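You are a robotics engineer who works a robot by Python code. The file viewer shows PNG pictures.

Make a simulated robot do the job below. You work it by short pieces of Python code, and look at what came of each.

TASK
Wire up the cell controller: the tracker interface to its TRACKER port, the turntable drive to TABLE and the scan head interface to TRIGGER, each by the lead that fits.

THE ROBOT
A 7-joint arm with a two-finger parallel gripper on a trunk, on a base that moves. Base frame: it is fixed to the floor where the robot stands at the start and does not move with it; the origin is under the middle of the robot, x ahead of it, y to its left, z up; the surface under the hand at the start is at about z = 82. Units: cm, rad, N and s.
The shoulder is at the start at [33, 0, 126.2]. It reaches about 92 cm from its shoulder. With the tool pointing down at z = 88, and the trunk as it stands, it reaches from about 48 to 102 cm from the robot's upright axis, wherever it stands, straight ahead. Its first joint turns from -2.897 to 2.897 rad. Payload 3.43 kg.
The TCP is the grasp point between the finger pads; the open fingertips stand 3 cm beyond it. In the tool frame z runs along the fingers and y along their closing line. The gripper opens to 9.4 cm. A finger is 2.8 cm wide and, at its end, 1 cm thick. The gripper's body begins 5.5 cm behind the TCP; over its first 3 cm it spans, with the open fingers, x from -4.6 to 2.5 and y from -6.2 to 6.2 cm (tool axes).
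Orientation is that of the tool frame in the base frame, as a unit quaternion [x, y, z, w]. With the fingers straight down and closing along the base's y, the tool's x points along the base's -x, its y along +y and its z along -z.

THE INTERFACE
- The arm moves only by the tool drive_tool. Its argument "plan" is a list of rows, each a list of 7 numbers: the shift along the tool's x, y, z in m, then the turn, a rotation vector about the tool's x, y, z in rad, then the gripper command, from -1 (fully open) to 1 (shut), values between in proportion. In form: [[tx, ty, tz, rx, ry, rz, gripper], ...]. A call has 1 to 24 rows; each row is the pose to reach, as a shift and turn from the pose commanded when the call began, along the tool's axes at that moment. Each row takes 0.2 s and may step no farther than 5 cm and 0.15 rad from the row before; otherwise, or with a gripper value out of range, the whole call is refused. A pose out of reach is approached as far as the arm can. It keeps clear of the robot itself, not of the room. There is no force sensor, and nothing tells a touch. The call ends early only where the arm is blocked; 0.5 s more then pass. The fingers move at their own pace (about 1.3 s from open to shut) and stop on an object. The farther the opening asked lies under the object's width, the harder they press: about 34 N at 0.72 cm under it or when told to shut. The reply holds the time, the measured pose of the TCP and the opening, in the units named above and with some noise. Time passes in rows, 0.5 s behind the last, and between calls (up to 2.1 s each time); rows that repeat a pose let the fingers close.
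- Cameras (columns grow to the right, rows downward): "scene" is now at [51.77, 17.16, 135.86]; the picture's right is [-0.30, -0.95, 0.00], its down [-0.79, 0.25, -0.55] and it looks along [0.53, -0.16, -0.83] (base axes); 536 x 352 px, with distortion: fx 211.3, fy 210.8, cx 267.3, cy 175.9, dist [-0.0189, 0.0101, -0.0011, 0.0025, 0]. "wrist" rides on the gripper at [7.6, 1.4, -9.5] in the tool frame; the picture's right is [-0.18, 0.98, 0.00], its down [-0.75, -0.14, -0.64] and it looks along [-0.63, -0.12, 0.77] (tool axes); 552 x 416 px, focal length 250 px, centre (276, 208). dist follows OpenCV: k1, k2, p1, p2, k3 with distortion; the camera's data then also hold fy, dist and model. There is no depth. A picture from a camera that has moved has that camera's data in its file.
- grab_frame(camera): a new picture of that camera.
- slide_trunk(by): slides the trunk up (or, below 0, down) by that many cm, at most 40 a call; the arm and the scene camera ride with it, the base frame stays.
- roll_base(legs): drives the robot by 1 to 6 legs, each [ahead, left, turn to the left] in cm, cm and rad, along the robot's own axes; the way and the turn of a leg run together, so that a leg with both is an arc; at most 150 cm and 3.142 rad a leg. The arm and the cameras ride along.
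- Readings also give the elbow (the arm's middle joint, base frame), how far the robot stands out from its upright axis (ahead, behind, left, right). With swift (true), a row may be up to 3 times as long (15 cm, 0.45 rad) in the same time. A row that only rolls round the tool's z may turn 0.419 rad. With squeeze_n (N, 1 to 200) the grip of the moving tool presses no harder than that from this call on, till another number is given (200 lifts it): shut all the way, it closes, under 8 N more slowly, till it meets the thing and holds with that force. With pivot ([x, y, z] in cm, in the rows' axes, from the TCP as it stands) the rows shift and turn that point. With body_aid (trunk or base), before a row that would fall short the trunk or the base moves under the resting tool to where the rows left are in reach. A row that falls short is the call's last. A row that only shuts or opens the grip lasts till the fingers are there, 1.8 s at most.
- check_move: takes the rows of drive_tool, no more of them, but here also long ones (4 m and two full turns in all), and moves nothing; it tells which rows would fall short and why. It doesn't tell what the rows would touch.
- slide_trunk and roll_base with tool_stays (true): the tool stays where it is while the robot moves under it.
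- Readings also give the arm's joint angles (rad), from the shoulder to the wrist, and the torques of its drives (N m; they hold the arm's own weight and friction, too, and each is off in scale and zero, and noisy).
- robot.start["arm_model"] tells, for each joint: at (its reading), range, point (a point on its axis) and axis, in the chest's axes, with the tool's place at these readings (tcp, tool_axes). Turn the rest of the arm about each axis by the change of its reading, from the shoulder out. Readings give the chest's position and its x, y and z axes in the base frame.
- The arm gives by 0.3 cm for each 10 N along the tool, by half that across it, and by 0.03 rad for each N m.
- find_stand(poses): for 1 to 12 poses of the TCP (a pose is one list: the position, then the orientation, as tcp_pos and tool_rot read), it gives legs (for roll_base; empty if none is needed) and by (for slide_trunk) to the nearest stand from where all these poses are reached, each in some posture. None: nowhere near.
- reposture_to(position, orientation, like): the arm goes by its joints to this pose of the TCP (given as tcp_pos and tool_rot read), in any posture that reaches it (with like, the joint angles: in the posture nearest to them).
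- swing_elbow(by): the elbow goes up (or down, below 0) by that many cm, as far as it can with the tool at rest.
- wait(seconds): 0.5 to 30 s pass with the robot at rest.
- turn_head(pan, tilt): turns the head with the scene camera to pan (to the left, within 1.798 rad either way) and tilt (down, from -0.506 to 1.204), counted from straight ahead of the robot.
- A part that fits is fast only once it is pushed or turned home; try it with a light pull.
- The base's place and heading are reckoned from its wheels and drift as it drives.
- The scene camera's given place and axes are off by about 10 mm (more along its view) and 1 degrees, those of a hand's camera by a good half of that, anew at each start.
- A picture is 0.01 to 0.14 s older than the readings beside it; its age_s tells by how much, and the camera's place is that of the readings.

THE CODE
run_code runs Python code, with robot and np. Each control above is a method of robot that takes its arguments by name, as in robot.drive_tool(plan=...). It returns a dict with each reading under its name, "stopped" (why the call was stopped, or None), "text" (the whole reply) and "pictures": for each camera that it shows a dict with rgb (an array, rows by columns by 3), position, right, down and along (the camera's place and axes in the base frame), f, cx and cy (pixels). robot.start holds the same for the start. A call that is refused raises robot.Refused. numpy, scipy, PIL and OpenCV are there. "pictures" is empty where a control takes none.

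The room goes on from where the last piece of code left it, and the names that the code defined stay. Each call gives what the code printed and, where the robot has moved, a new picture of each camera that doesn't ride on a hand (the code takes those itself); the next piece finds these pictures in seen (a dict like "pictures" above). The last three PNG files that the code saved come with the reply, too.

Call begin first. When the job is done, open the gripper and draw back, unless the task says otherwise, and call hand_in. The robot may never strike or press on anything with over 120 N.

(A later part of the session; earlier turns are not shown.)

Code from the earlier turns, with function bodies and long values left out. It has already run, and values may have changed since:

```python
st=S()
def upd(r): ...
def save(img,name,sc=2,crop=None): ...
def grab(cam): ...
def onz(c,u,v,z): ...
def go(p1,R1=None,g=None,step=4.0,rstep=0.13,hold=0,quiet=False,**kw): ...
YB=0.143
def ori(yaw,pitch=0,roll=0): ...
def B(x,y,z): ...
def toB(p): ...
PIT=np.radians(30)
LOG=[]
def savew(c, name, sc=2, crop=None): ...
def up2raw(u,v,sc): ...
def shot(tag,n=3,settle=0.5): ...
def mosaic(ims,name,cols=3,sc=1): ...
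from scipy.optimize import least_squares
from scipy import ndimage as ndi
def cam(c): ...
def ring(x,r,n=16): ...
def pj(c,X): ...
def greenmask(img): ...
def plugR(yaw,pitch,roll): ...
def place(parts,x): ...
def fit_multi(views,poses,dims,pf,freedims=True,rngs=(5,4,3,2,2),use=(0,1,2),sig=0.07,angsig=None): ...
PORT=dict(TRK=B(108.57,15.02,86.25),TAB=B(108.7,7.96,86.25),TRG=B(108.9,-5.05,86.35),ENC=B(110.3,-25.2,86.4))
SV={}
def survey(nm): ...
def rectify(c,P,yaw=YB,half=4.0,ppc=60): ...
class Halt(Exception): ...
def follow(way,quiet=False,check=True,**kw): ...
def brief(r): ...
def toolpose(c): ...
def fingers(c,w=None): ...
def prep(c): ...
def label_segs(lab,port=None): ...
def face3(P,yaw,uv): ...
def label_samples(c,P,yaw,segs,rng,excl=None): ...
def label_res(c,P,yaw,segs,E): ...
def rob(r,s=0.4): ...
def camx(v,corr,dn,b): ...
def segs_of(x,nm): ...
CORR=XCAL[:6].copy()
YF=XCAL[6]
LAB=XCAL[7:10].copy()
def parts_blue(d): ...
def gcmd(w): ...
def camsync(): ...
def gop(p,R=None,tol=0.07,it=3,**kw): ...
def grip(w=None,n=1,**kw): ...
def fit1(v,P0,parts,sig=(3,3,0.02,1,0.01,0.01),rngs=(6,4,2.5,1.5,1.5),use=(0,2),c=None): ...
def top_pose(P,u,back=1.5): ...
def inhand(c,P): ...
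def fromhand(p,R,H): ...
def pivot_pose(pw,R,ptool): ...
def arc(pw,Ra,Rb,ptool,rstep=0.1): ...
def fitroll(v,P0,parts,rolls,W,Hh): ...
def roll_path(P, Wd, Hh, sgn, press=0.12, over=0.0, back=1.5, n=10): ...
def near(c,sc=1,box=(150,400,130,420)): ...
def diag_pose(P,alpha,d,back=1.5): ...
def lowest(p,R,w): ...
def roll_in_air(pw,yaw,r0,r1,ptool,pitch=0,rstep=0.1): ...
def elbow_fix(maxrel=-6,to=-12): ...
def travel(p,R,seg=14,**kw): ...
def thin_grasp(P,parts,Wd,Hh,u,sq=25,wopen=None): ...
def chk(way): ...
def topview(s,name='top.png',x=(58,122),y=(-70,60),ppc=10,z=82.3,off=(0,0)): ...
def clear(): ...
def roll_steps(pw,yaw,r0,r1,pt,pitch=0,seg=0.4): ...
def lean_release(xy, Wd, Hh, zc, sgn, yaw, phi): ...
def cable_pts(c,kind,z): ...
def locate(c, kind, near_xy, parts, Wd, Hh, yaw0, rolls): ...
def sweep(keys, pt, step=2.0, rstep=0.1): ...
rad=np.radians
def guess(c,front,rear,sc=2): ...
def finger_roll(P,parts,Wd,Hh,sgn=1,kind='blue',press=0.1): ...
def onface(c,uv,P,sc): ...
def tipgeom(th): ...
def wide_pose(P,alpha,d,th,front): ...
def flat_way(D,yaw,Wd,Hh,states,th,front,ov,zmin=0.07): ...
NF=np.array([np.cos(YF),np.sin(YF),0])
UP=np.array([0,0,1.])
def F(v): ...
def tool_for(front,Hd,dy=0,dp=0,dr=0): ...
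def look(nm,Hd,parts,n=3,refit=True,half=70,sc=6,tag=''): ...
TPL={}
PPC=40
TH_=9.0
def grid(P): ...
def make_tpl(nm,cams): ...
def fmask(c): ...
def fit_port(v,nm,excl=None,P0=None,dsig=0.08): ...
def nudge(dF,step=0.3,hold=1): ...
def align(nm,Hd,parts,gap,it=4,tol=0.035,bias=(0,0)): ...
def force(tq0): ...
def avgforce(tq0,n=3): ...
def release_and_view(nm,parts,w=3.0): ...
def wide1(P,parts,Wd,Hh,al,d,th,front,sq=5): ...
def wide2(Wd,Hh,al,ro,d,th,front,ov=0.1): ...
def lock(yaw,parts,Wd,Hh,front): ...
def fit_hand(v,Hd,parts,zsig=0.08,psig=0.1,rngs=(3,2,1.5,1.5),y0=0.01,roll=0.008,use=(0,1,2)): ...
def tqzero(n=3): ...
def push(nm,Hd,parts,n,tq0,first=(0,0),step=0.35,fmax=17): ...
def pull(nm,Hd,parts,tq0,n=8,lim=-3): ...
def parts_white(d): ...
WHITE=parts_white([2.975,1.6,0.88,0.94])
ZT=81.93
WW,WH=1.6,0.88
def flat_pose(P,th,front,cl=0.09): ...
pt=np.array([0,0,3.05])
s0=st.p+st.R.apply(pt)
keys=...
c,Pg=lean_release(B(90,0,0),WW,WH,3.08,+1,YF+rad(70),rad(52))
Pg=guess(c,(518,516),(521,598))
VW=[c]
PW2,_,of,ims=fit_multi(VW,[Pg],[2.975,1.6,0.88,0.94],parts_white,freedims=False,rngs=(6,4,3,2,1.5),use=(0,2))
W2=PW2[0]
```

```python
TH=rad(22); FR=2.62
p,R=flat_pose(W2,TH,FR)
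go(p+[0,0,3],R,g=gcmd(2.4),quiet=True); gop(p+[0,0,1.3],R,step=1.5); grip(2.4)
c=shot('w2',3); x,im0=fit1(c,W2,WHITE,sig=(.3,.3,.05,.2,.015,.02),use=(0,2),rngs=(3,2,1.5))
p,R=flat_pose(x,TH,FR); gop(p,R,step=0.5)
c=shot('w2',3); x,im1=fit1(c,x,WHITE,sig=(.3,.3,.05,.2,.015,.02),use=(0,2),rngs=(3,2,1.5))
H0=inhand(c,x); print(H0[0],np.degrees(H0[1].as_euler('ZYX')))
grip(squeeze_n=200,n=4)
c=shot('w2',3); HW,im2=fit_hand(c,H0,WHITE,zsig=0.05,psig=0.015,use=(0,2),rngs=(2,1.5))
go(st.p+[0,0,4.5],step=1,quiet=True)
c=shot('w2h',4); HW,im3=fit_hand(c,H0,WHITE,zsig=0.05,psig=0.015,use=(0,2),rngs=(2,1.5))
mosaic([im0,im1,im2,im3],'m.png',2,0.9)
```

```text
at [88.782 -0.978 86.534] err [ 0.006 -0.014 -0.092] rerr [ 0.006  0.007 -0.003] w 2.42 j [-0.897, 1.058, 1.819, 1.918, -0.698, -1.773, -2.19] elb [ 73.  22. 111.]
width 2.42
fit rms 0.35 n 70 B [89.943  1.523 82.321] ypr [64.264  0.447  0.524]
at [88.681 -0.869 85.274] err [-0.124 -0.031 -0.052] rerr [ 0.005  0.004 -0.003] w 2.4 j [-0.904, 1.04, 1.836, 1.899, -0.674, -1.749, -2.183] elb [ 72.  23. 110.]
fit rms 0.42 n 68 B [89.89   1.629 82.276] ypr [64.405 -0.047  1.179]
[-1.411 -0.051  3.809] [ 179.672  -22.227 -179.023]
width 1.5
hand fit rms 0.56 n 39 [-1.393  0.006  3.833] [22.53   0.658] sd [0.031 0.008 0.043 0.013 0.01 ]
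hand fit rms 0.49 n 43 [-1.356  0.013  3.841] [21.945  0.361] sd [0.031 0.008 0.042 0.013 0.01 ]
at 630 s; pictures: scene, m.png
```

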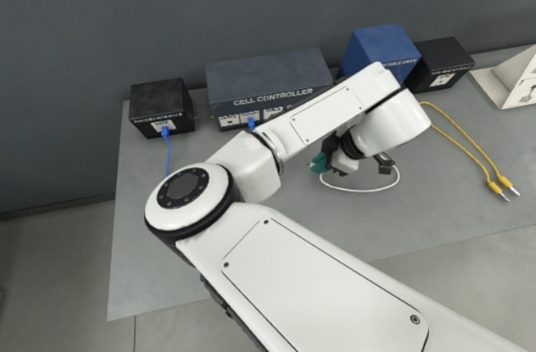

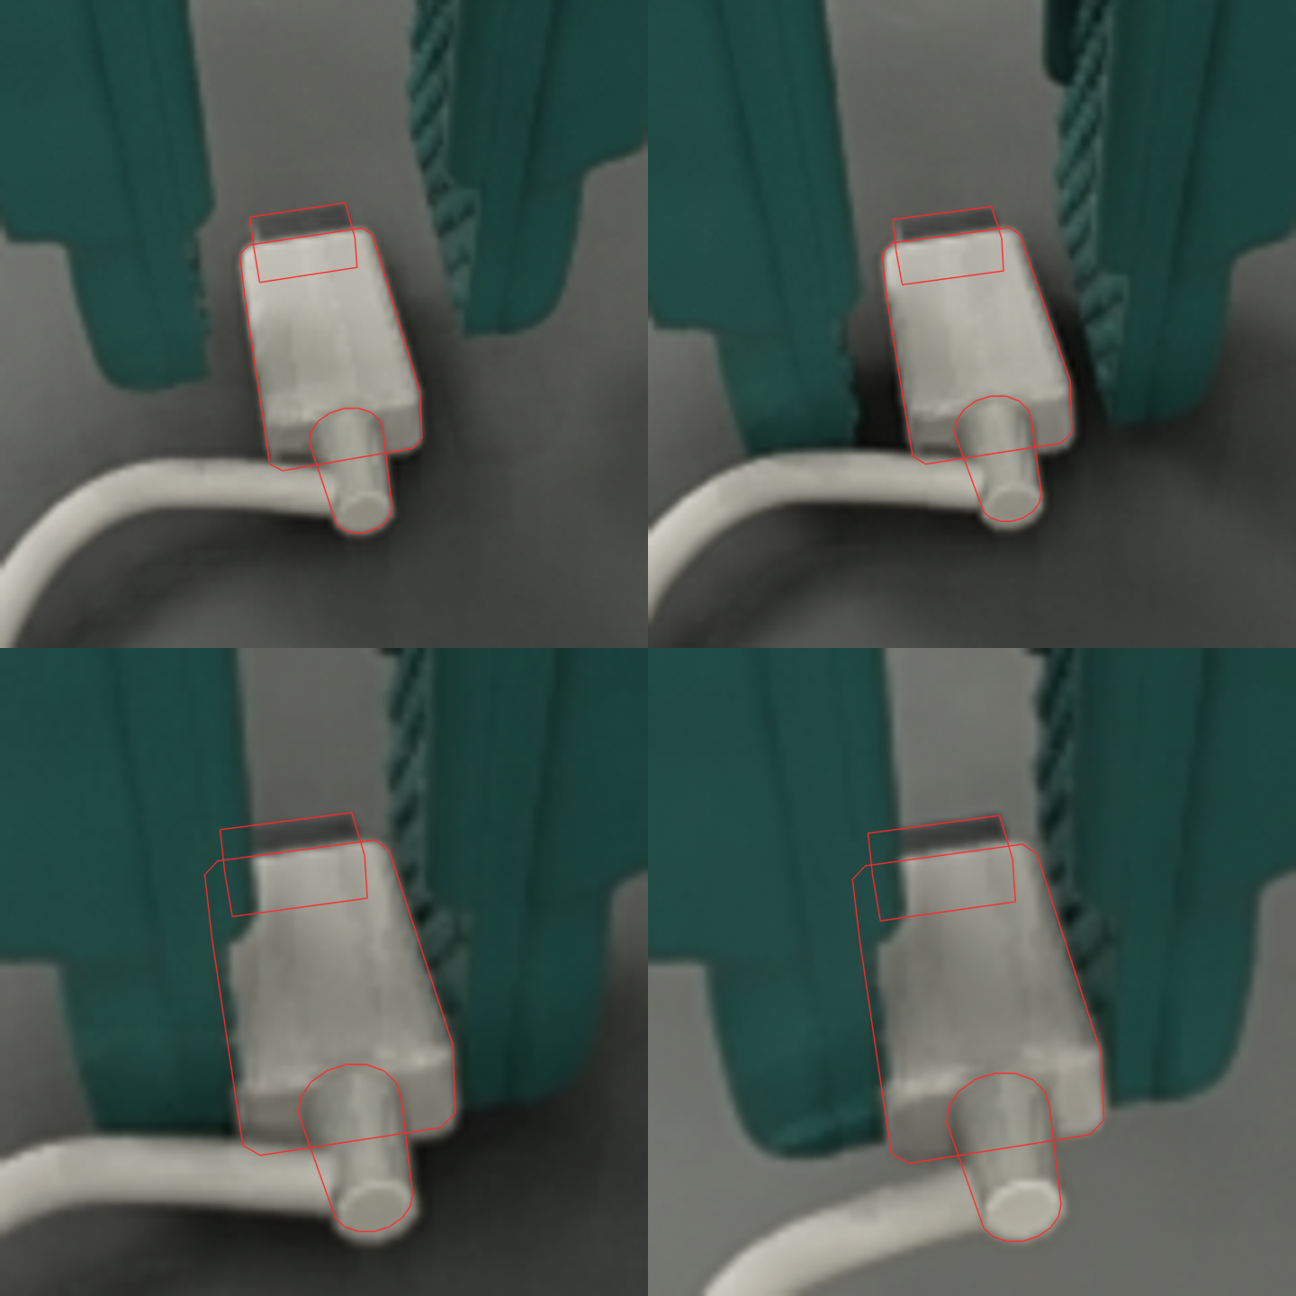

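```python
p,R=tool_for(PORT['TAB']-NF*(0.94+2.0),HW)
travel(p-NF*4+UP*0.8,R,step=2.5); gop(p,R,step=1.5)
v,P,Pp,tip,im0=align('TAB',HW,WHITE,0.9,it=2)
v,P,Pp,tip,im1=align('TAB',HW,WHITE,0.3)
mosaic([im0,im1],'m.png',2)
```

```text
elbow [ 68.  30. 116.] chest z 129.56
t 634.8 B [98.864  7.891 90.26 ] err [-0.118  0.008  0.016] rerr [0.003 0.008 0.   ] w 1.5 | j [-1.164, 1.201, 1.758, 1.773, -0.92, -1.187, -0.74] elb [ 68.  30. 116.]
at [103.023   7.906  89.496] err [ 0.042 -0.04   0.051] rerr [-0.006  0.002 -0.001] w 1.5 j [-1.077, 1.18, 1.707, 1.613, -0.948, -1.145, -0.665] elb [ 70.  28. 115.]
 label rms 10.73 n 6752 drift [-0.135 -0.105 -0.045] | tip-port [-1.896 -0.065  0.063] ypr [-0.1 -0.1 -0.3] w 1.5 tq [-1.17, 21.24, -9.76, 2.38, -0.76, 0.51, 0.01]
 label rms 12.02 n 8237 drift [0.001 0.034 0.081] | tip-port [-0.967 -0.073 -0.074] ypr [-0.1 -0.  -0.2] w 1.5 tq [-1.2, 21.52, -9.36, 1.71, -0.69, 0.51, 0.2]
 label rms 12.31 n 8232 drift [0.002 0.034 0.078] | tip-port [-0.967 -0.074 -0.07 ] ypr [-0.1 -0.  -0.2] w 1.5 tq [-0.79, 21.33, -9.9, 2.51, -0.76, 0.52, 0.1]
 label rms 13.03 n 9195 drift [-0.09   0.014 -0.11 ] | tip-port [-0.267  0.043  0.088] ypr [ 0.  -0.1 -0.2] w 1.5 tq [-1.51, 20.83, -10.16, 2.61, -0.77, 0.41, 0.18]
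 label rms 13.54 n 9110 drift [-0.042  0.019 -0.012] | tip-port [-0.352  0.067 -0.06 ] ypr [ 0.   0.  -0.3] w 1.5 tq [-1.35, 21.37, -9.75, 1.96, -0.68, 0.44, 0.19]
 label rms 14.62 n 9272 drift [-0.049 -0.07   0.093] | tip-port [-0.232 -0.059  0.049] ypr [-0.  -0.1 -0.3] w 1.5 tq [-1.6, 21.19, -9.07, 2.29, -0.74, 0.56, 0.09]
at 644 s; pictures: scene, m.png
```

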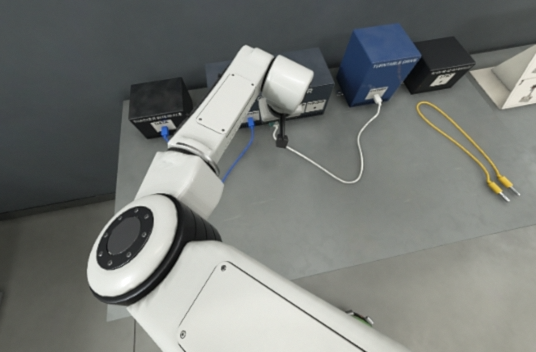

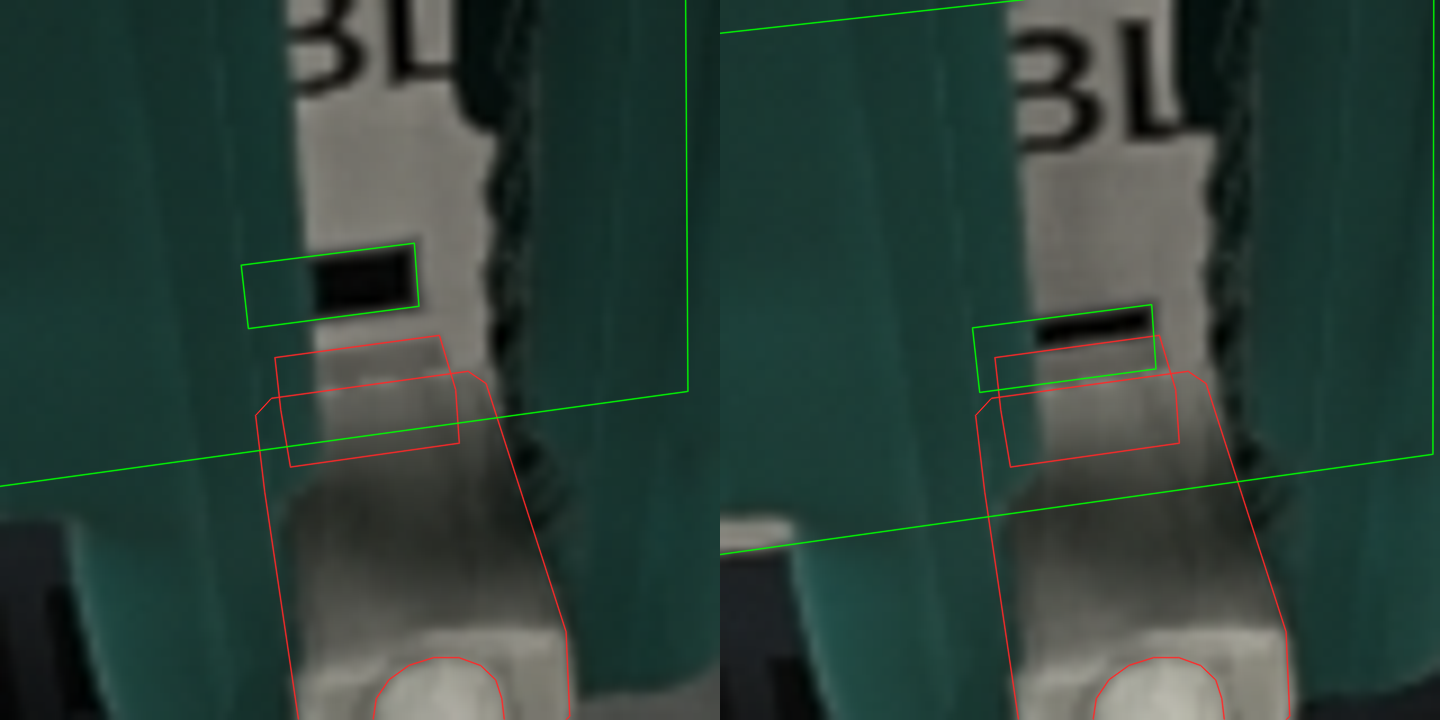

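```python
tq0=tqzero()
push('TAB',HW,WHITE,8,tq0,first=(0.03,-0.02),step=0.3,fmax=17)
```

```text
label rms 14.18 n 10006 drift [ 0.124  0.062 -0.06 ] | tip-port [-0.005  0.038  0.033] ypr [-0.1 -0.1 -0.3] w 1.5 tq [-1.49, 21.05, -9.01, 2.42, -0.63, 0.57, 0.18]
   force [ 0.6 -0.2 -1.4]
 label rms 15.96 n 10483 drift [ 0.04  -0.076  0.025] | tip-port [ 0.296 -0.028 -0.081] ypr [ 0.  -0.4 -0.3] w 1.5 tq [-1.51, 24.07, -11.66, 1.95, -0.41, 1.23, 0.15]
   force [2.8 0.5 3.1]
 label rms 16.08 n 10525 drift [-0.054 -0.008 -0.048] | tip-port [ 0.434  0.019 -0.089] ypr [ 0.1 -0.8 -0.2] w 1.5 tq [-0.59, 24.88, -13.42, 2.21, -0.12, 2.04, 0.17]
   force [ 6.4 -0.3  4.4]
 label rms 16.46 n 10935 drift [-0.09  -0.061  0.016] | tip-port [ 0.633 -0.001 -0.092] ypr [ 0.1 -0.8 -0.2] w 1.5 tq [-0.05, 24.45, -13.35, 1.66, 0.11, 2.7, 0.1]
   force [10.3 -1.3  1.7]
 label rms 15.67 n 12137 drift [ 0.028 -0.077  0.067] | tip-port [ 0.998 -0.018 -0.096] ypr [ 0.1 -0.7 -0.2] w 1.5 tq [-0.12, 24.99, -13.34, 1.5, 0.03, 2.58, 0.17]
   force [ 9.6 -1.   2.2]
 label rms 15.21 n 12236 drift [-0.022  0.028  0.006] | tip-port [ 1.086 -0.013 -0.104] ypr [-0.  -0.9 -0.2] w 1.5 tq [0.29, 24.87, -13.9, 0.55, 0.92, 3.54, 0.09]
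   force [16.7 -1.  -1.6]
 label rms 15.37 n 12236 drift [0.04  0.024 0.057] | tip-port [ 1.092 -0.012 -0.11 ] ypr [-0.1 -1.7 -0. ] w 1.5 tq [0.34, 29.36, -18.25, 0.73, 1.63, 5.27, 0.16]
   force [23.4 -0.6  4.6]
at 655 s; pictures: scene, m.png
```

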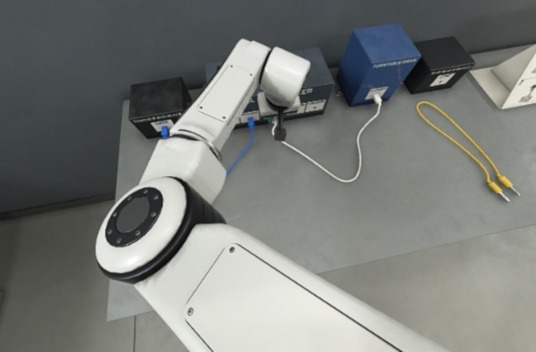

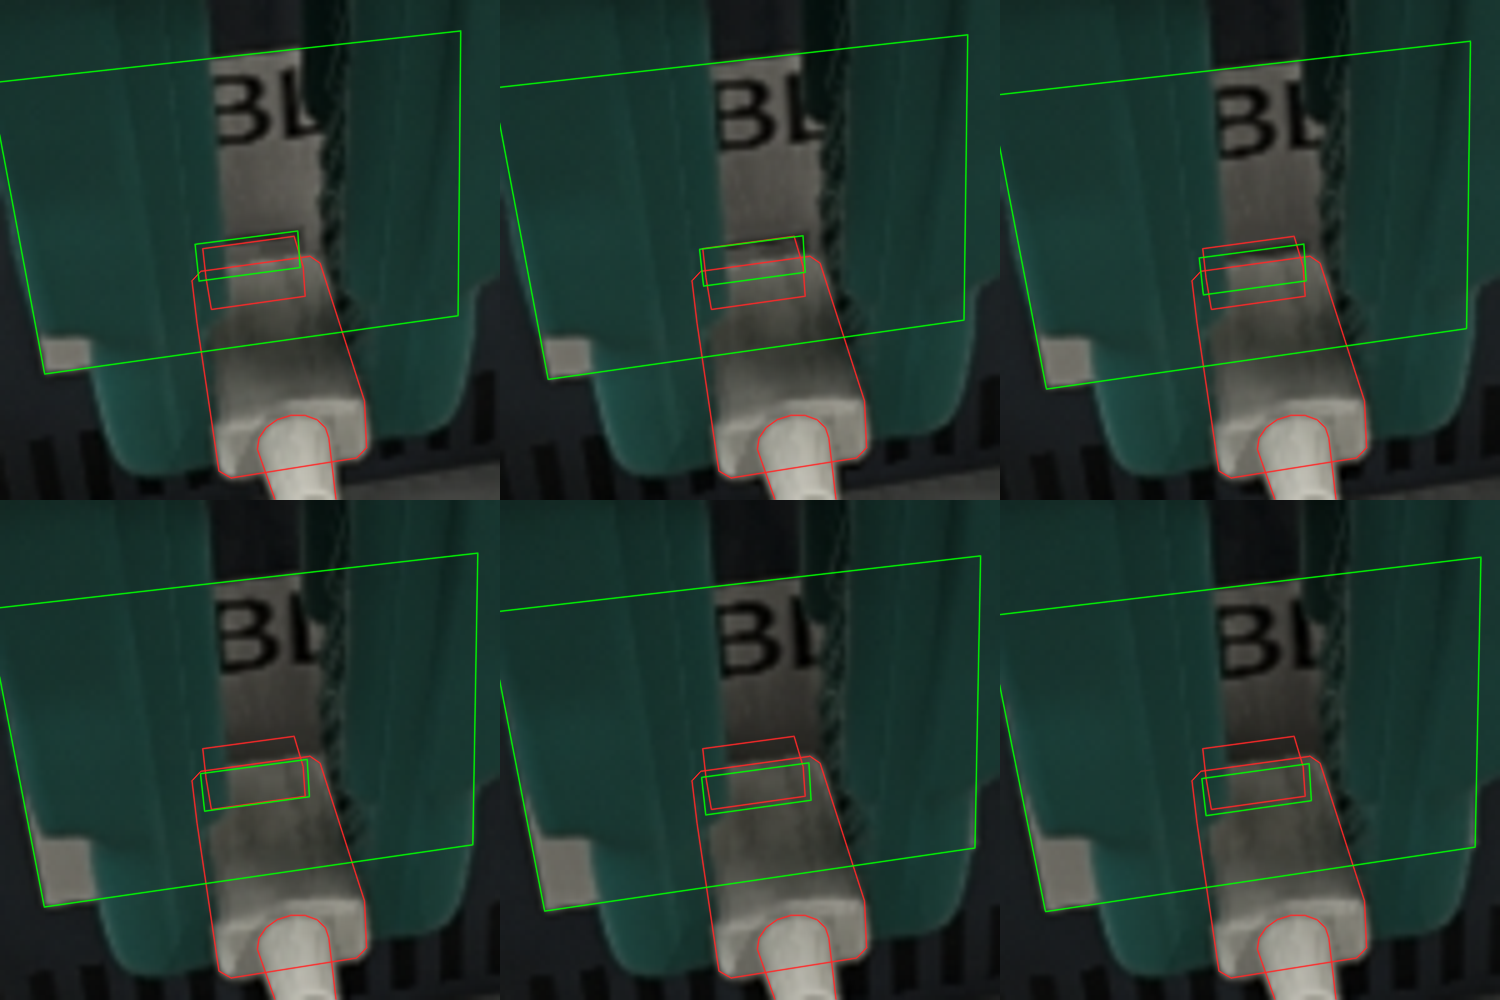

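```python
nudge([-0.5,0,0],step=0.2)
pull('TAB',HW,WHITE,tq0,lim=-2.5)
nudge([0.18,0,0],step=0.2)
v=release_and_view('TAB',WHITE)
```

```text
label rms 15.93 n 12393 drift [0.019 0.012 0.074] | tip-port [ 1.089 -0.012 -0.094] ypr [ 0.1 -0.5  0. ] w 1.5 tq [-1.07, 25.16, -13.43, 2.33, -0.24, 1.81, 0.19]
   force [4.2 0.4 6.1]
 label rms 15.73 n 12346 drift [-0.045  0.003  0.072] | tip-port [ 1.09  -0.014 -0.083] ypr [-0.  -0.  -0.2] w 1.5 tq [-1.85, 22.93, -11.57, 2.78, -0.86, 0.65, 0.09]
   force [-3.   0.7  5.4]
width 2.94
width 6.94
fit rms 0.22 n 47 B [108.598   7.912  86.499] ypr [ 0.63  -1.081 -1.59 ]
body front - port [-0.053 -0.003  0.002]
at 667 s; pictures: scene, m.png
```

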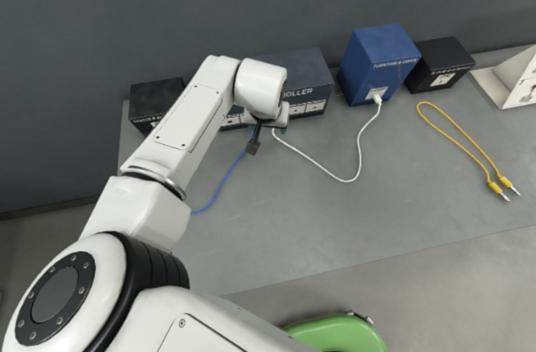

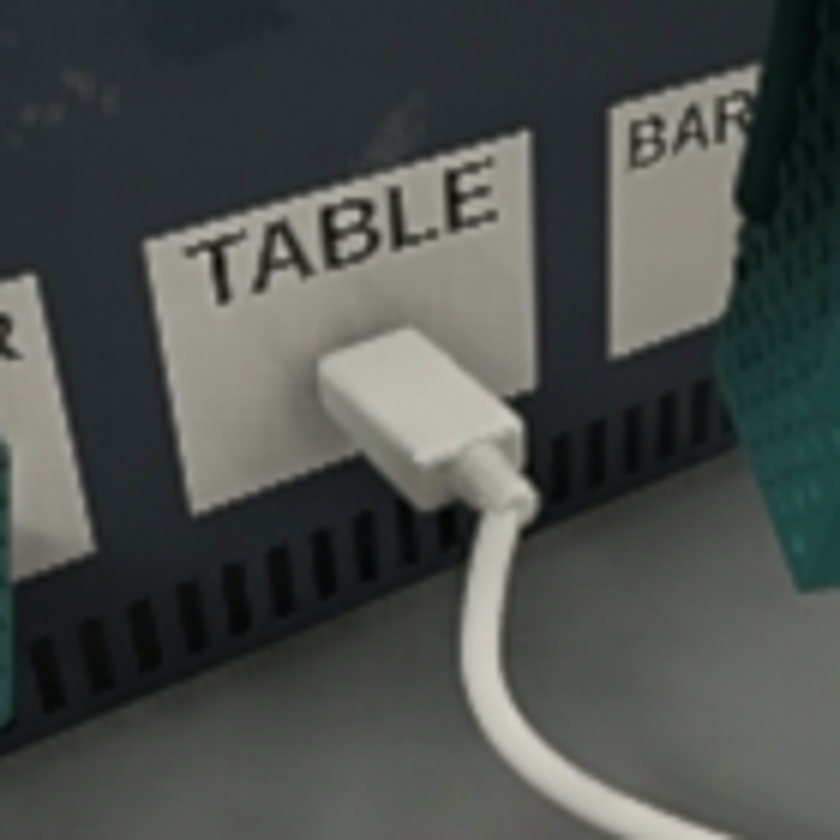

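```python
go(st.p-NF*5+UP*5,quiet=True); travel(B(88,5,100),ori(YF,PIT))
r=upd(robot.roll_base(legs=[[0,-28,0]])); print(r['text']); camsync()
print(toB(st.p))
go(B(97,-16,95),ori(YF,PIT)); c=shot('reloc',3); savew(c,'w.png',2)
r=upd(robot.turn_head(pan=-0.45,tilt=1.1))
```

```text
t 669.4 B [ 87.978   4.912 100.26 ] err [-0.022 -0.088  0.26 ] rerr [-0.001 -0.006  0.003] w 6.94 | j [-1.379, 1.236, 1.702, 2.349, -0.801, -1.417, -0.991] elb [ 61.  33. 117.]
t: 671.6
tcp_pos: [90.21, -10.23, 100.38]
tool_rot: [-0.078, 0.962, 0.02, 0.26]
width: 6.94
joint angles: [-1.377, 1.236, 1.702, 2.349, -0.803, -1.417, -0.99]
joint torques: [-1.46, 15.24, -8.14, 1.86, -0.47, 0.47, 0.11]
elbow: [59.42, 14.18, 117.25]
trunk travel left (down, up): [-49.3, 11.7]
robot x, y, heading: [21.36, -25.38, 0.139]
stands out: [73.3, 45.0, 41.5, 30.7]
chest position: [53.73, -20.56, 129.75]
chest axes: [[0.9899, 0.1421, -0.0002], [-0.1421, 0.9899, 0.0], [0.0002, 0.0, 1.0]]
head pan, tilt: [-0.201, 1.152]
[ 87.893 -22.977 100.133]
t 672.8 B [ 97.053 -15.843  95.26 ] err [0.053 0.157 0.26 ] rerr [-0.001 -0.004  0.001] w 6.94 | j [-1.356, 1.232, 1.723, 1.943, -0.869, -1.141, -0.709] elb [ 61.   5. 117.]
at 674 s; pictures: scene, w.png
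```

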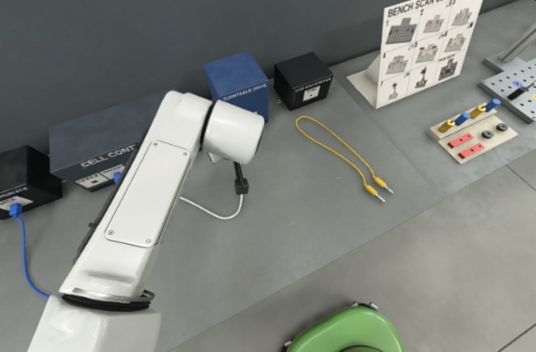

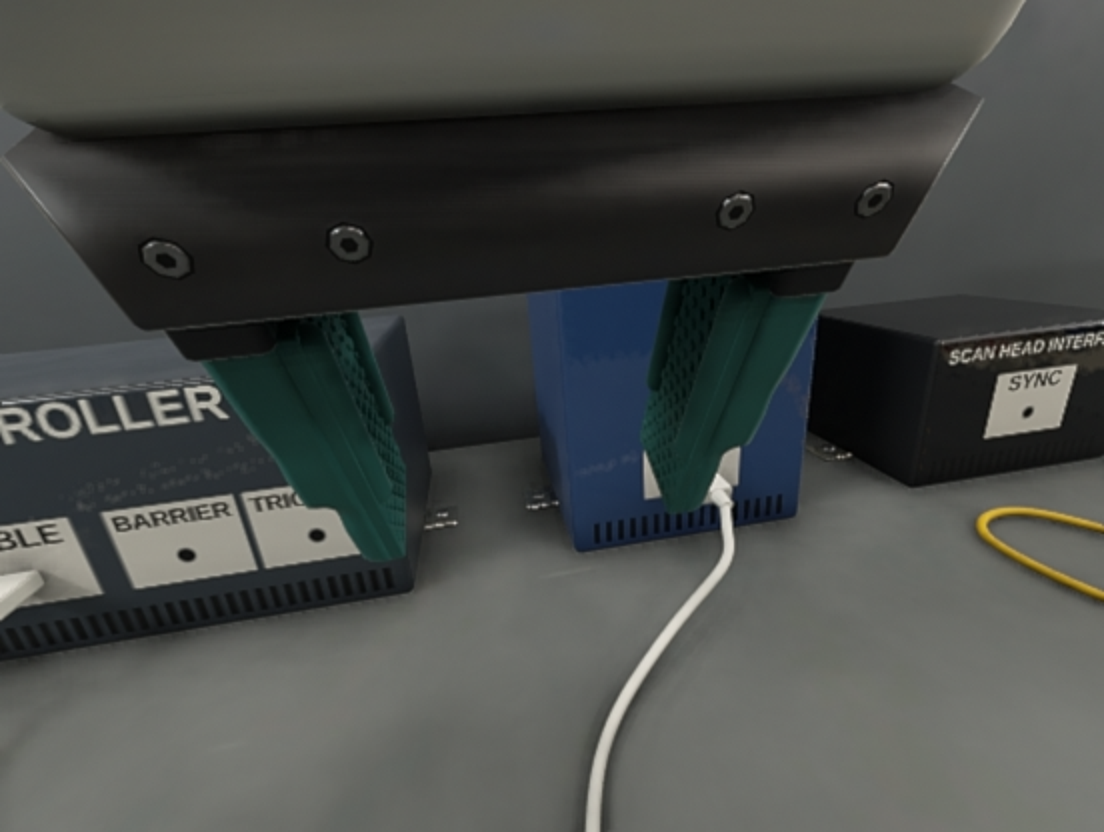

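```python
cc=cam(c)
t_new=onz(cc,*up2raw(317,536,2),86.39); s_new=onz(cc,*up2raw(1027,412,2),86.39)
print(toB(t_new),toB(PORT['TRG']),toB(s_new), toB(onz(cc,*up2raw(912,486,2),ZT)),toB(onz(cc,*up2raw(412,590,2),ZT)))
OLDPORT={k:v.copy() for k,v in PORT.items()}
sh=t_new-PORT['TRG']
for k in PORT: PORT[k]=PORT[k]+sh
PORT['SYN']=s_new
def survey2(nm):
    SV[nm]=[]
    for off,yw,pt_ in [((-7.5,0,3.0),0,30),((-8,1.5,4.0),-18,25),((-8,-1.5,3.0),18,33)]:
        go(PORT[nm]+B(*off),ori(YF+rad(yw),rad(pt_)),quiet=True,g=-1); elbow_fix(-8,-14); SV[nm].append(shot(nm,3))
    go(PORT[nm]+B(-11,0,7),ori(YF,PIT),quiet=True)
go(PORT['TRG']+B(-11,0,7),g=-1,quiet=True); grip(9.4); survey2('TRG')
travel(PORT['SYN']+B(-13,0,7),ori(YF,PIT)); c=shot('syn',2)
save(rectify(c,PORT['SYN'],YF,half=6,ppc=40),'m.png',1); savew(c,'w.png',2)
```

```text
[108.762  -5.515  86.39 ] [108.82   -4.966  86.389] [111.573 -48.693  86.39 ] [111.949 -41.704  81.93 ] [109.322  -9.319  81.93 ]
width 9.37
t 685.7 B [ 98.58  -48.251  93.39 ] err [0.007 0.442 0.   ] rerr [ 0.    -0.004  0.005] w 9.37 | j [-0.489, 1.063, 1.553, 1.796, -0.572, -1.539, -1.267] elb [ 81. -16. 112.]
at 686 s; pictures: scene, m.png, w.png
```

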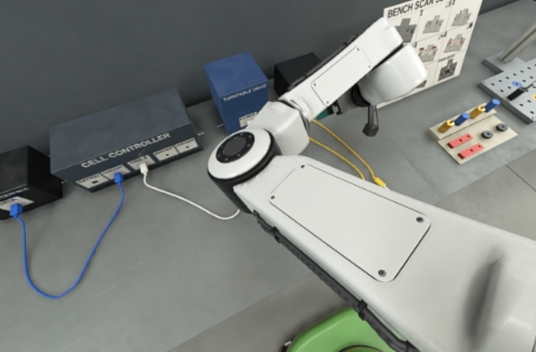

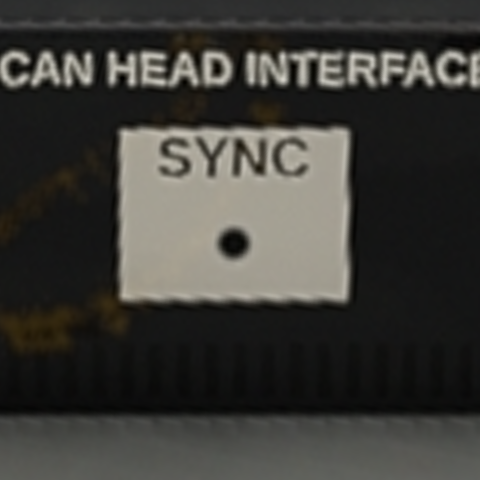

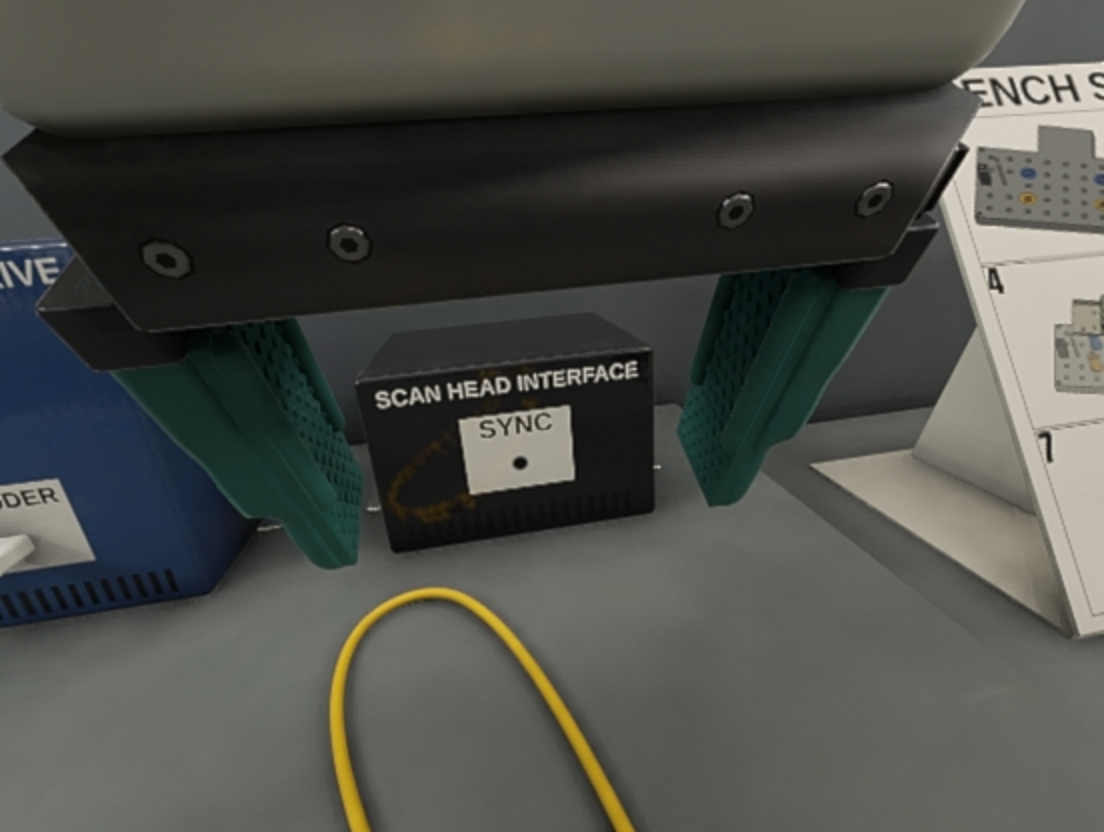

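```python
survey2('SYN')
vs=[c]+SV['SYN']+SV['TRG']+[l for l in LOG if l['tag']=='reloc']; bs=[cam(v) for v in vs]
for b in bs: prep(b)
nms=['BAR','TRG','SYN','ENC','TAB']
x=np.concatenate([[YF],np.concatenate([PORT[n] for n in nms]),np.zeros(6*len(vs))]); NG2=1+3*len(nms); x0=x.copy(); sg=label_segs(LAB)
for rng in (8,4,2):
    EE=[[(ni,label_samples(camx(v,CORR,x[NG2+6*vi:NG2+6*vi+6],bs[vi]),x[1+3*ni:4+3*ni],x[0],sg,rng)) for ni in range(len(nms))] for vi,v in enumerate(vs)]
    def res(x,raw=False):
        out=[] if raw else [(x[:NG2]-x0[:NG2])/2]
        for vi,v in enumerate(vs):
            dn=x[NG2+6*vi:NG2+6*vi+6]; cx_=camx(v,CORR,dn,bs[vi])
            for ni,E in EE[vi]:
                if E is not None: r=label_res(cx_,x[1+3*ni:4+3*ni],x[0],sg,E); out.append(r if raw else rob(r)/0.6)
            if not raw: out+=[dn[:3]/0.07,dn[3:]/0.0015]
        return np.concatenate(out)
    x=least_squares(res,x,x_scale='jac',max_nfev=15).x
    print('rms',np.sqrt(np.mean(res(x,True)**2)),'yaw',x[0])
for ni,n in enumerate(nms): print(n,toB(x[1+3*ni:4+3*ni]),toB(OLDPORT[n]) if n in OLDPORT else '')
YF=x[0]; NF=np.array([np.cos(YF),np.sin(YF),0]); TF=np.array([-np.sin(YF),np.cos(YF),0])
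for ni,n in enumerate(nms): PORT[n]=x[1+3*ni:4+3*ni].copy()
make_tpl('SYN',[camx(v,CORR,x[NG2+6*vi:NG2+6*vi+6],bs[vi]) for vi,v in enumerate(vs) if any(v is s_ for s_ in SV['SYN'])])
make_tpl('TRG',[camx(v,CORR,x[NG2+6*vi:NG2+6*vi+6],bs[vi]) for vi,v in enumerate(vs) if any(v is s_ for s_ in SV['TRG'])])
ims=[]
for n in('SYN','TRG'):
    T=TPL[n][0]; h=int(TH_*PPC); sub=T[h-30:h+30,h-30:h+30]; w=np.clip(0.9-sub,0,None); a=(np.arange(60)+.5-30)/PPC
    print(n,'hole centre',(w.sum(0)@a)/w.sum(),(w.sum(1)@a)/w.sum(),'dia',2*np.sqrt((sub<0.55).sum()/np.pi)/PPC)
    ims.append(np.stack([np.clip(T*200*TPL[n][1],0,255).astype(np.uint8)[::-1,::-1]]*3,-1))
mosaic(ims,'m.png',2,0.8)
```

```text
rms 0.9782881328451651 yaw 0.1572685261680711
rms 0.3576653010258231 yaw 0.15645715283996928
rms 0.16858162158778411 yaw 0.15639152676855067
BAR [108.65    0.542  86.367] [108.73    1.025  86.387]
TRG [108.737  -5.446  86.368] [108.82   -4.966  86.389]
SYN [111.338 -48.386  86.389] 
ENC [109.991 -25.427  86.387] [110.148 -24.963  86.392]
TAB [108.531   7.551  86.373] [108.614   8.027  86.389]
SYN hole centre 0.006518728427655267 -0.01029087431317598 dia 0.7393897683364712
TRG hole centre -0.0006093198264854341 -0.0007028978816942676 dia 0.7410023978821114
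at 692 s; pictures: scene, m.png
```

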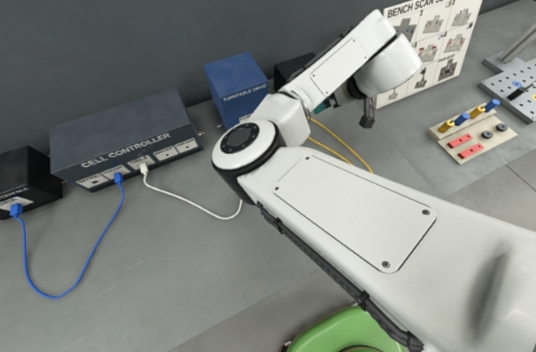

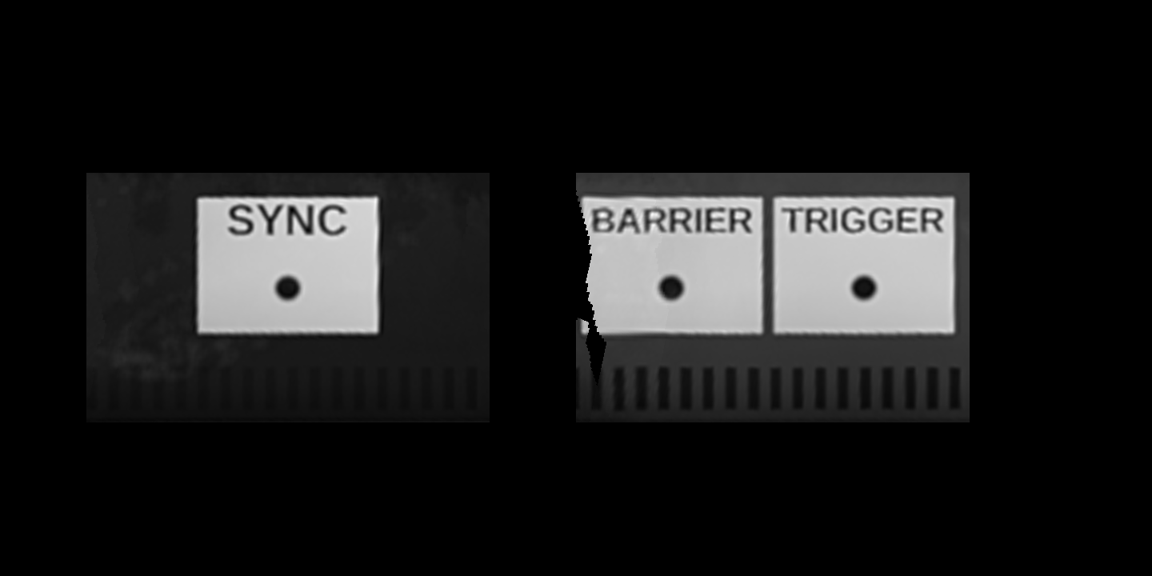

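```python
travel(B(85,-47,95),ori(YF-rad(40),0.15))
travel(B(75,-49,90),ori(YF-rad(100),0.15))
VY=[shot('y',3)]
travel(B(75,-49,89),ori(YF-rad(135),0.15)); VY.append(shot('y',3))
travel(B(75,-49,89),ori(YF-rad(172),0.15)); VY.append(shot('y',3))
savew(VY[0],'w0.png',2); savew(VY[2],'w.png',2)
```

```text
t 694.4 B [ 84.965 -46.817  95.17 ] err [-0.035  0.183  0.17 ] rerr [-0.003 -0.003  0.004] w 9.37 | j [-0.607, 1.154, 1.669, 2.012, -1.051, -1.548, -0.723] elb [ 80. -12. 115.]
t 697.3 B [ 75.034 -49.135  90.06 ] err [ 0.034 -0.135  0.06 ] rerr [ 0.    -0.002 -0.003] w 9.37 | j [-0.522, 1.216, 1.93, 2.1, -1.091, -1.311, 0.066] elb [ 82. -14. 116.]
t 699.7 B [ 74.87  -49.081  89.15 ] err [-0.13  -0.081  0.15 ] rerr [ 0.001 -0.001  0.005] w 9.37 | j [-0.454, 1.293, 1.993, 2.021, -1.223, -1.215, 0.688] elb [ 84. -15. 118.]
t 702.4 B [ 75.015 -48.981  89.01 ] err [0.015 0.019 0.01 ] rerr [-0.001 -0.002  0.002] w 9.37 | j [-0.367, 1.367, 2.04, 1.958, -1.337, -1.189, 1.332] elb [ 85. -18. 121.]
at 703 s; pictures: scene, w0.png, w.png
```

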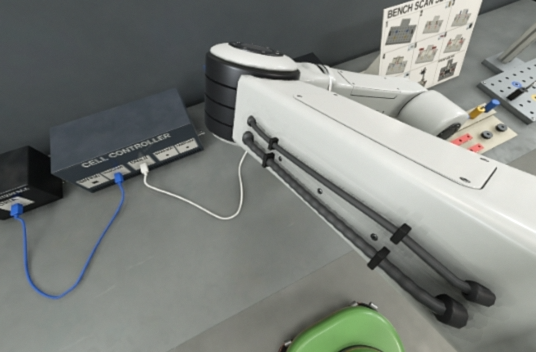

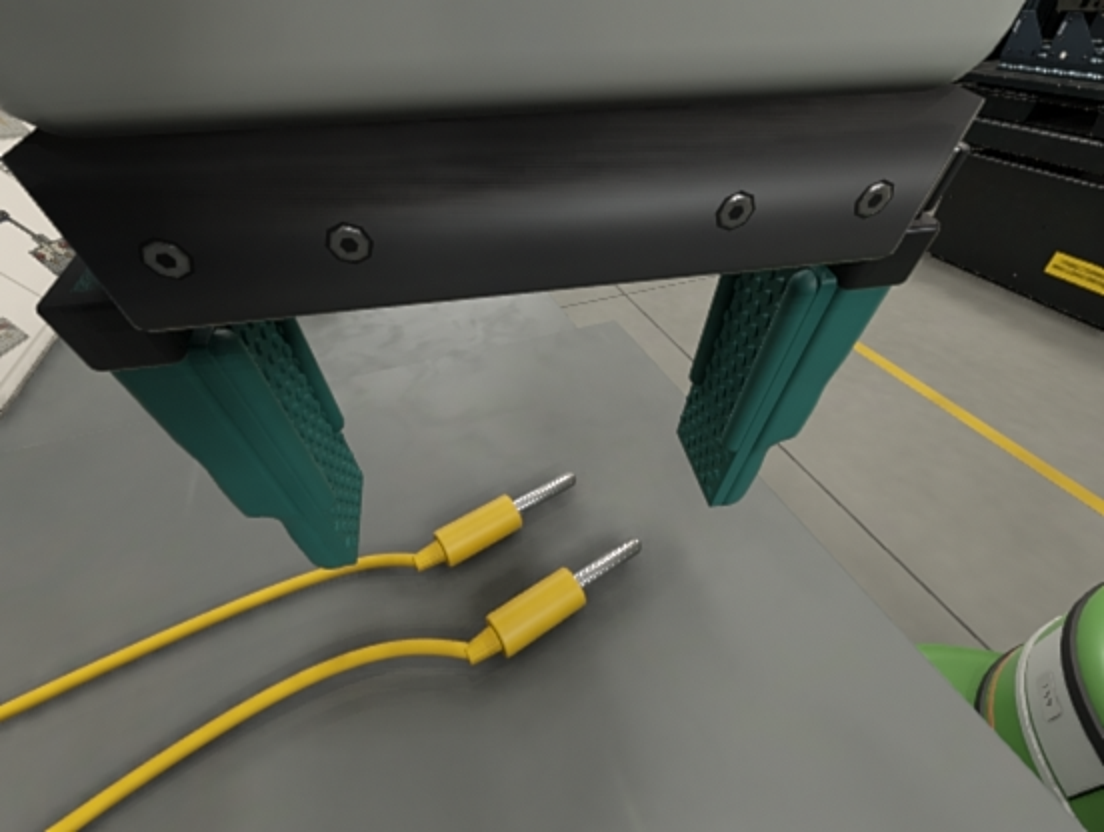

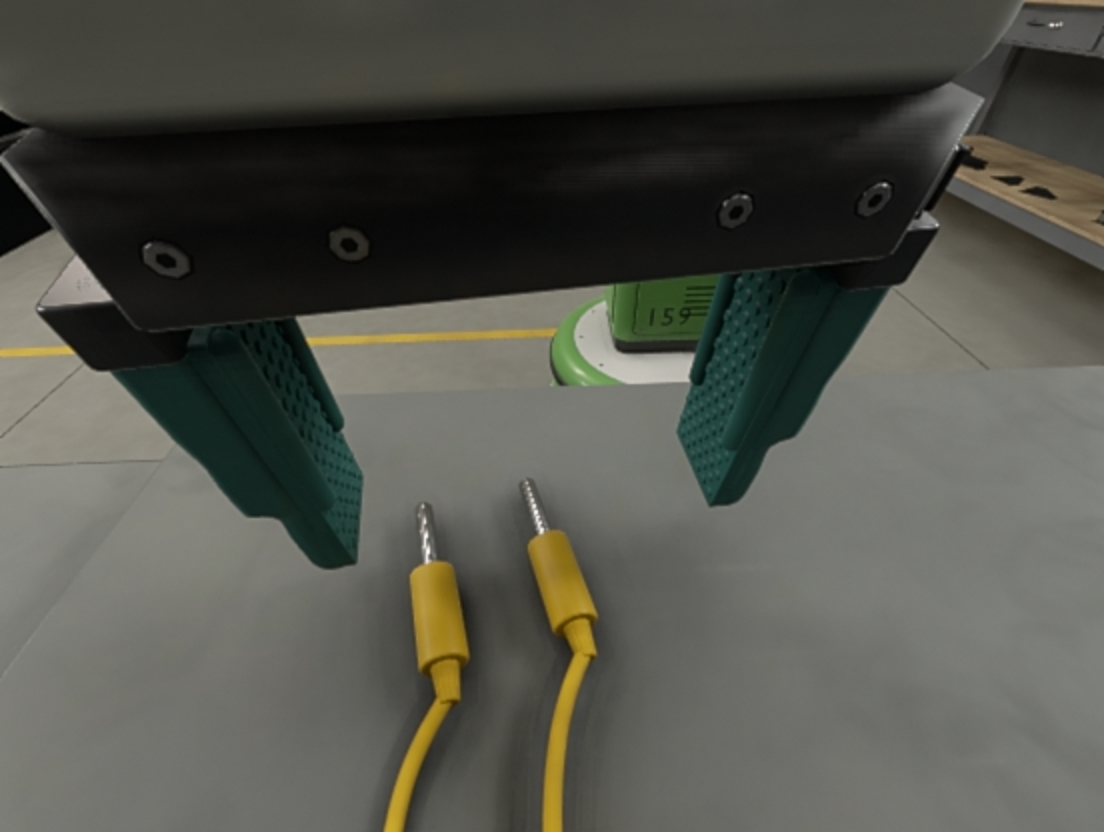

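```python
def parts_jack(d):
    L,D,l,dp,sl=d
    return [np.vstack([ring(-L,D/2-0.05,24),ring(-L+0.05,D/2,24),ring(-0.05,D/2,24),ring(0,D/2-0.05,24)]),
            np.vstack([ring(0,dp/2),ring(l-0.25,dp/2),ring(l,dp/2-0.15)]),np.vstack([ring(-L,0.42),ring(-L-sl,0.3)])]
c=VY[2]
Y1=guess(c,(432,575),(444,668)); Y2=guess(c,(548,545),(575,622))
print(toB(Y1[:3]),toB(Y2[:3]))
PY,dY,of,ims=fit_multi(VY,[Y1,Y2],[3.1,1.5,2.7,0.6,1.1],parts_jack,rngs=(7,4,3,2,1.5),angsig=(1,1,0.001))
mosaic(ims,'m.png',3)
```

```text
[ 75.251 -52.454  82.78 ] [ 74.267 -48.733  82.78 ]
rms 0.34524756866021317 615 dims [2.804 1.422 2.856 0.453 1.059]
  B [ 75.049 -52.514  82.441] ypr [-164.809    0.418   -0.001]
  B [ 74.098 -48.703  82.399] ypr [-164.724    0.33     0.001]
at 703 s; pictures: m.png
```

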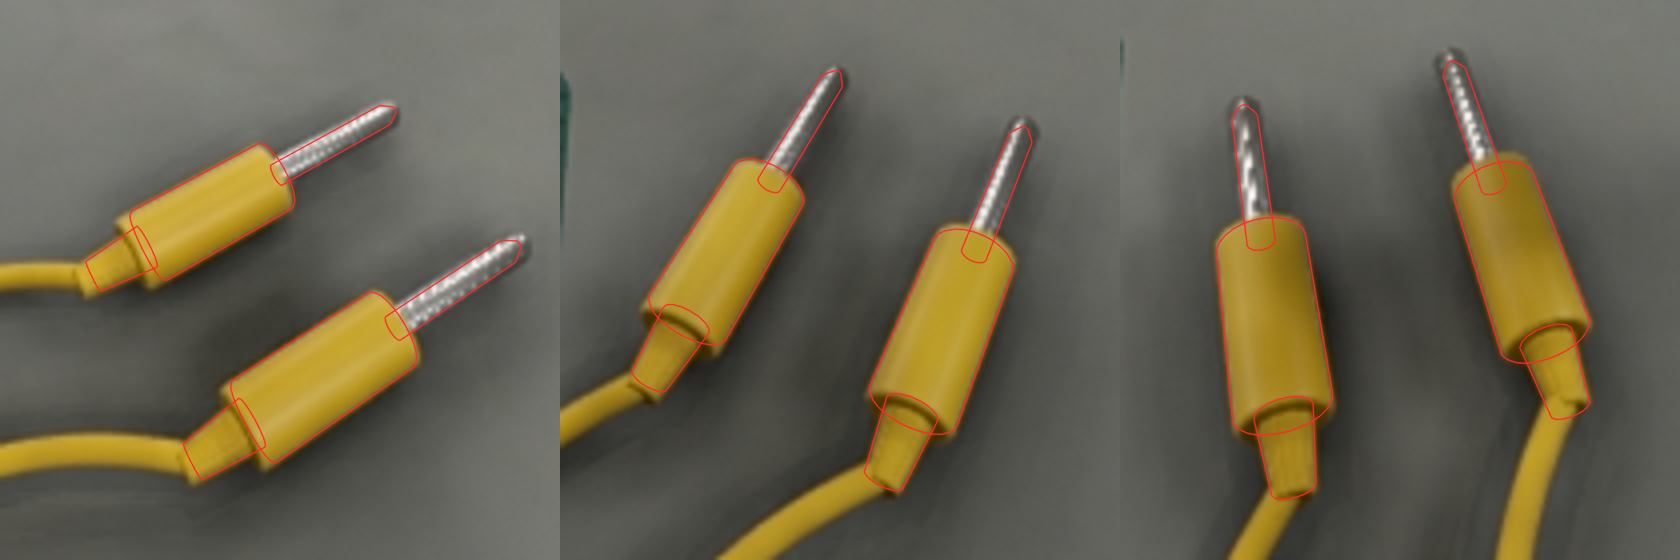

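```python
_cam=cam
def ycam(v):
    c=_cam(v); x=ndi.gaussian_filter(v['rgb'].astype(float),(0.5,0.5,0))
    y=np.clip((x[...,0]-x[...,2])/(x[...,0]+x[...,2]+8),0,0.6)*150
    c['sm']=np.stack([y]*3,-1); c['gm']=ndi.binary_dilation(greenmask(c['rgb']),iterations=2); return c
def pj2(d): return parts_jack([d[0],d[1],3.0,0.62,d[2]])
cam=ycam
try:
    P0=PY.copy(); P0[:,2]=ZT+0.73
    PY,dY,of,ims=fit_multi(VY,P0,[3.0,1.45,1.05],pj2,rngs=(5,3,2,1.5),angsig=(1,1,0.001),use=(0,2))
finally: cam=_cam
print(of); mosaic(ims,'m.png',3)
```

```text
rms 0.3691977992116731 421 dims [3.476 1.56  0.72 ]
  B [ 75.052 -52.511  82.368] ypr [-164.686   -0.313   -0.001]
  B [ 74.002 -48.746  82.339] ypr [-164.171   -1.239    0.001]
[[ 0.047  0.042  0.044]
 [-0.025 -0.003 -0.017]
 [-0.022 -0.04  -0.027]]
at 703 s; pictures: m.png
```

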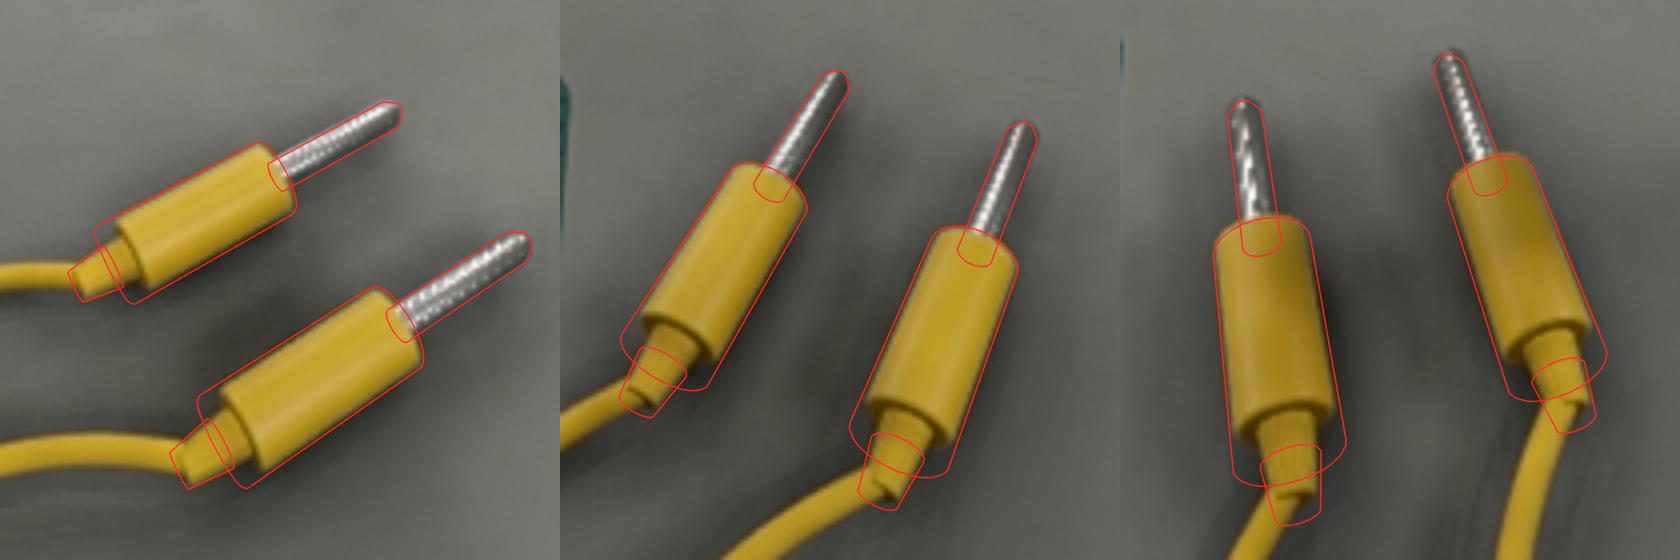

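```python
def ycam(v):
    c=_cam(v); x=ndi.gaussian_filter(v['rgb'].astype(float),(0.5,0.5,0))
    y=np.clip(x[...,0]-x[...,2],0,70)
    c['sm']=np.stack([y]*3,-1); c['gm']=ndi.binary_dilation(greenmask(c['rgb']),iterations=2); return c
cam=ycam
try:
    P0=np.array([Y1,Y2]); P0[:,2]=ZT+0.72; P0[:,3]=YB+rad(-164.7)
    PY,dY,of,ims=fit_multi(VY,P0,[3.0,1.45,1.0],pj2,freedims=False,rngs=(7,5,4,3,2,1.5),angsig=(1,0.01,0.001),use=(0,))
    PY,dY,of,ims=fit_multi(VY,PY,[3.0,1.45,1.0],pj2,rngs=(2,1.5,1.5),angsig=(1,0.05,0.001),use=(0,2))
finally: cam=_cam
print(of); mosaic(ims,'m.png',3)
```

```text
numpy/_core/fromnumeric.py:3860: RuntimeWarning: Mean of empty slice.
  return _methods._mean(a, axis=axis, dtype=dtype,
numpy/_core/_methods.py:144: RuntimeWarning: invalid value encountered in scalar divide
  ret = ret.dtype.type(ret / rcount)
rms nan 0 dims [3.   1.45 1.  ]
  B [ 89.761 -48.382  82.742] ypr [-164.7   -0.    -0. ]
  B [ 85.79  -45.479  82.752] ypr [-164.7   -0.    -0. ]
rms nan 0 dims [3.   1.45 1.  ]
  B [ 89.761 -48.382  82.742] ypr [-164.7   -0.    -0. ]
  B [ 85.79  -45.479  82.752] ypr [-164.7   -0.    -0. ]
[[0. 0. 0.]
 [0. 0. 0.]
 [0. 0. 0.]]
at 703 s; pictures: m.png
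```

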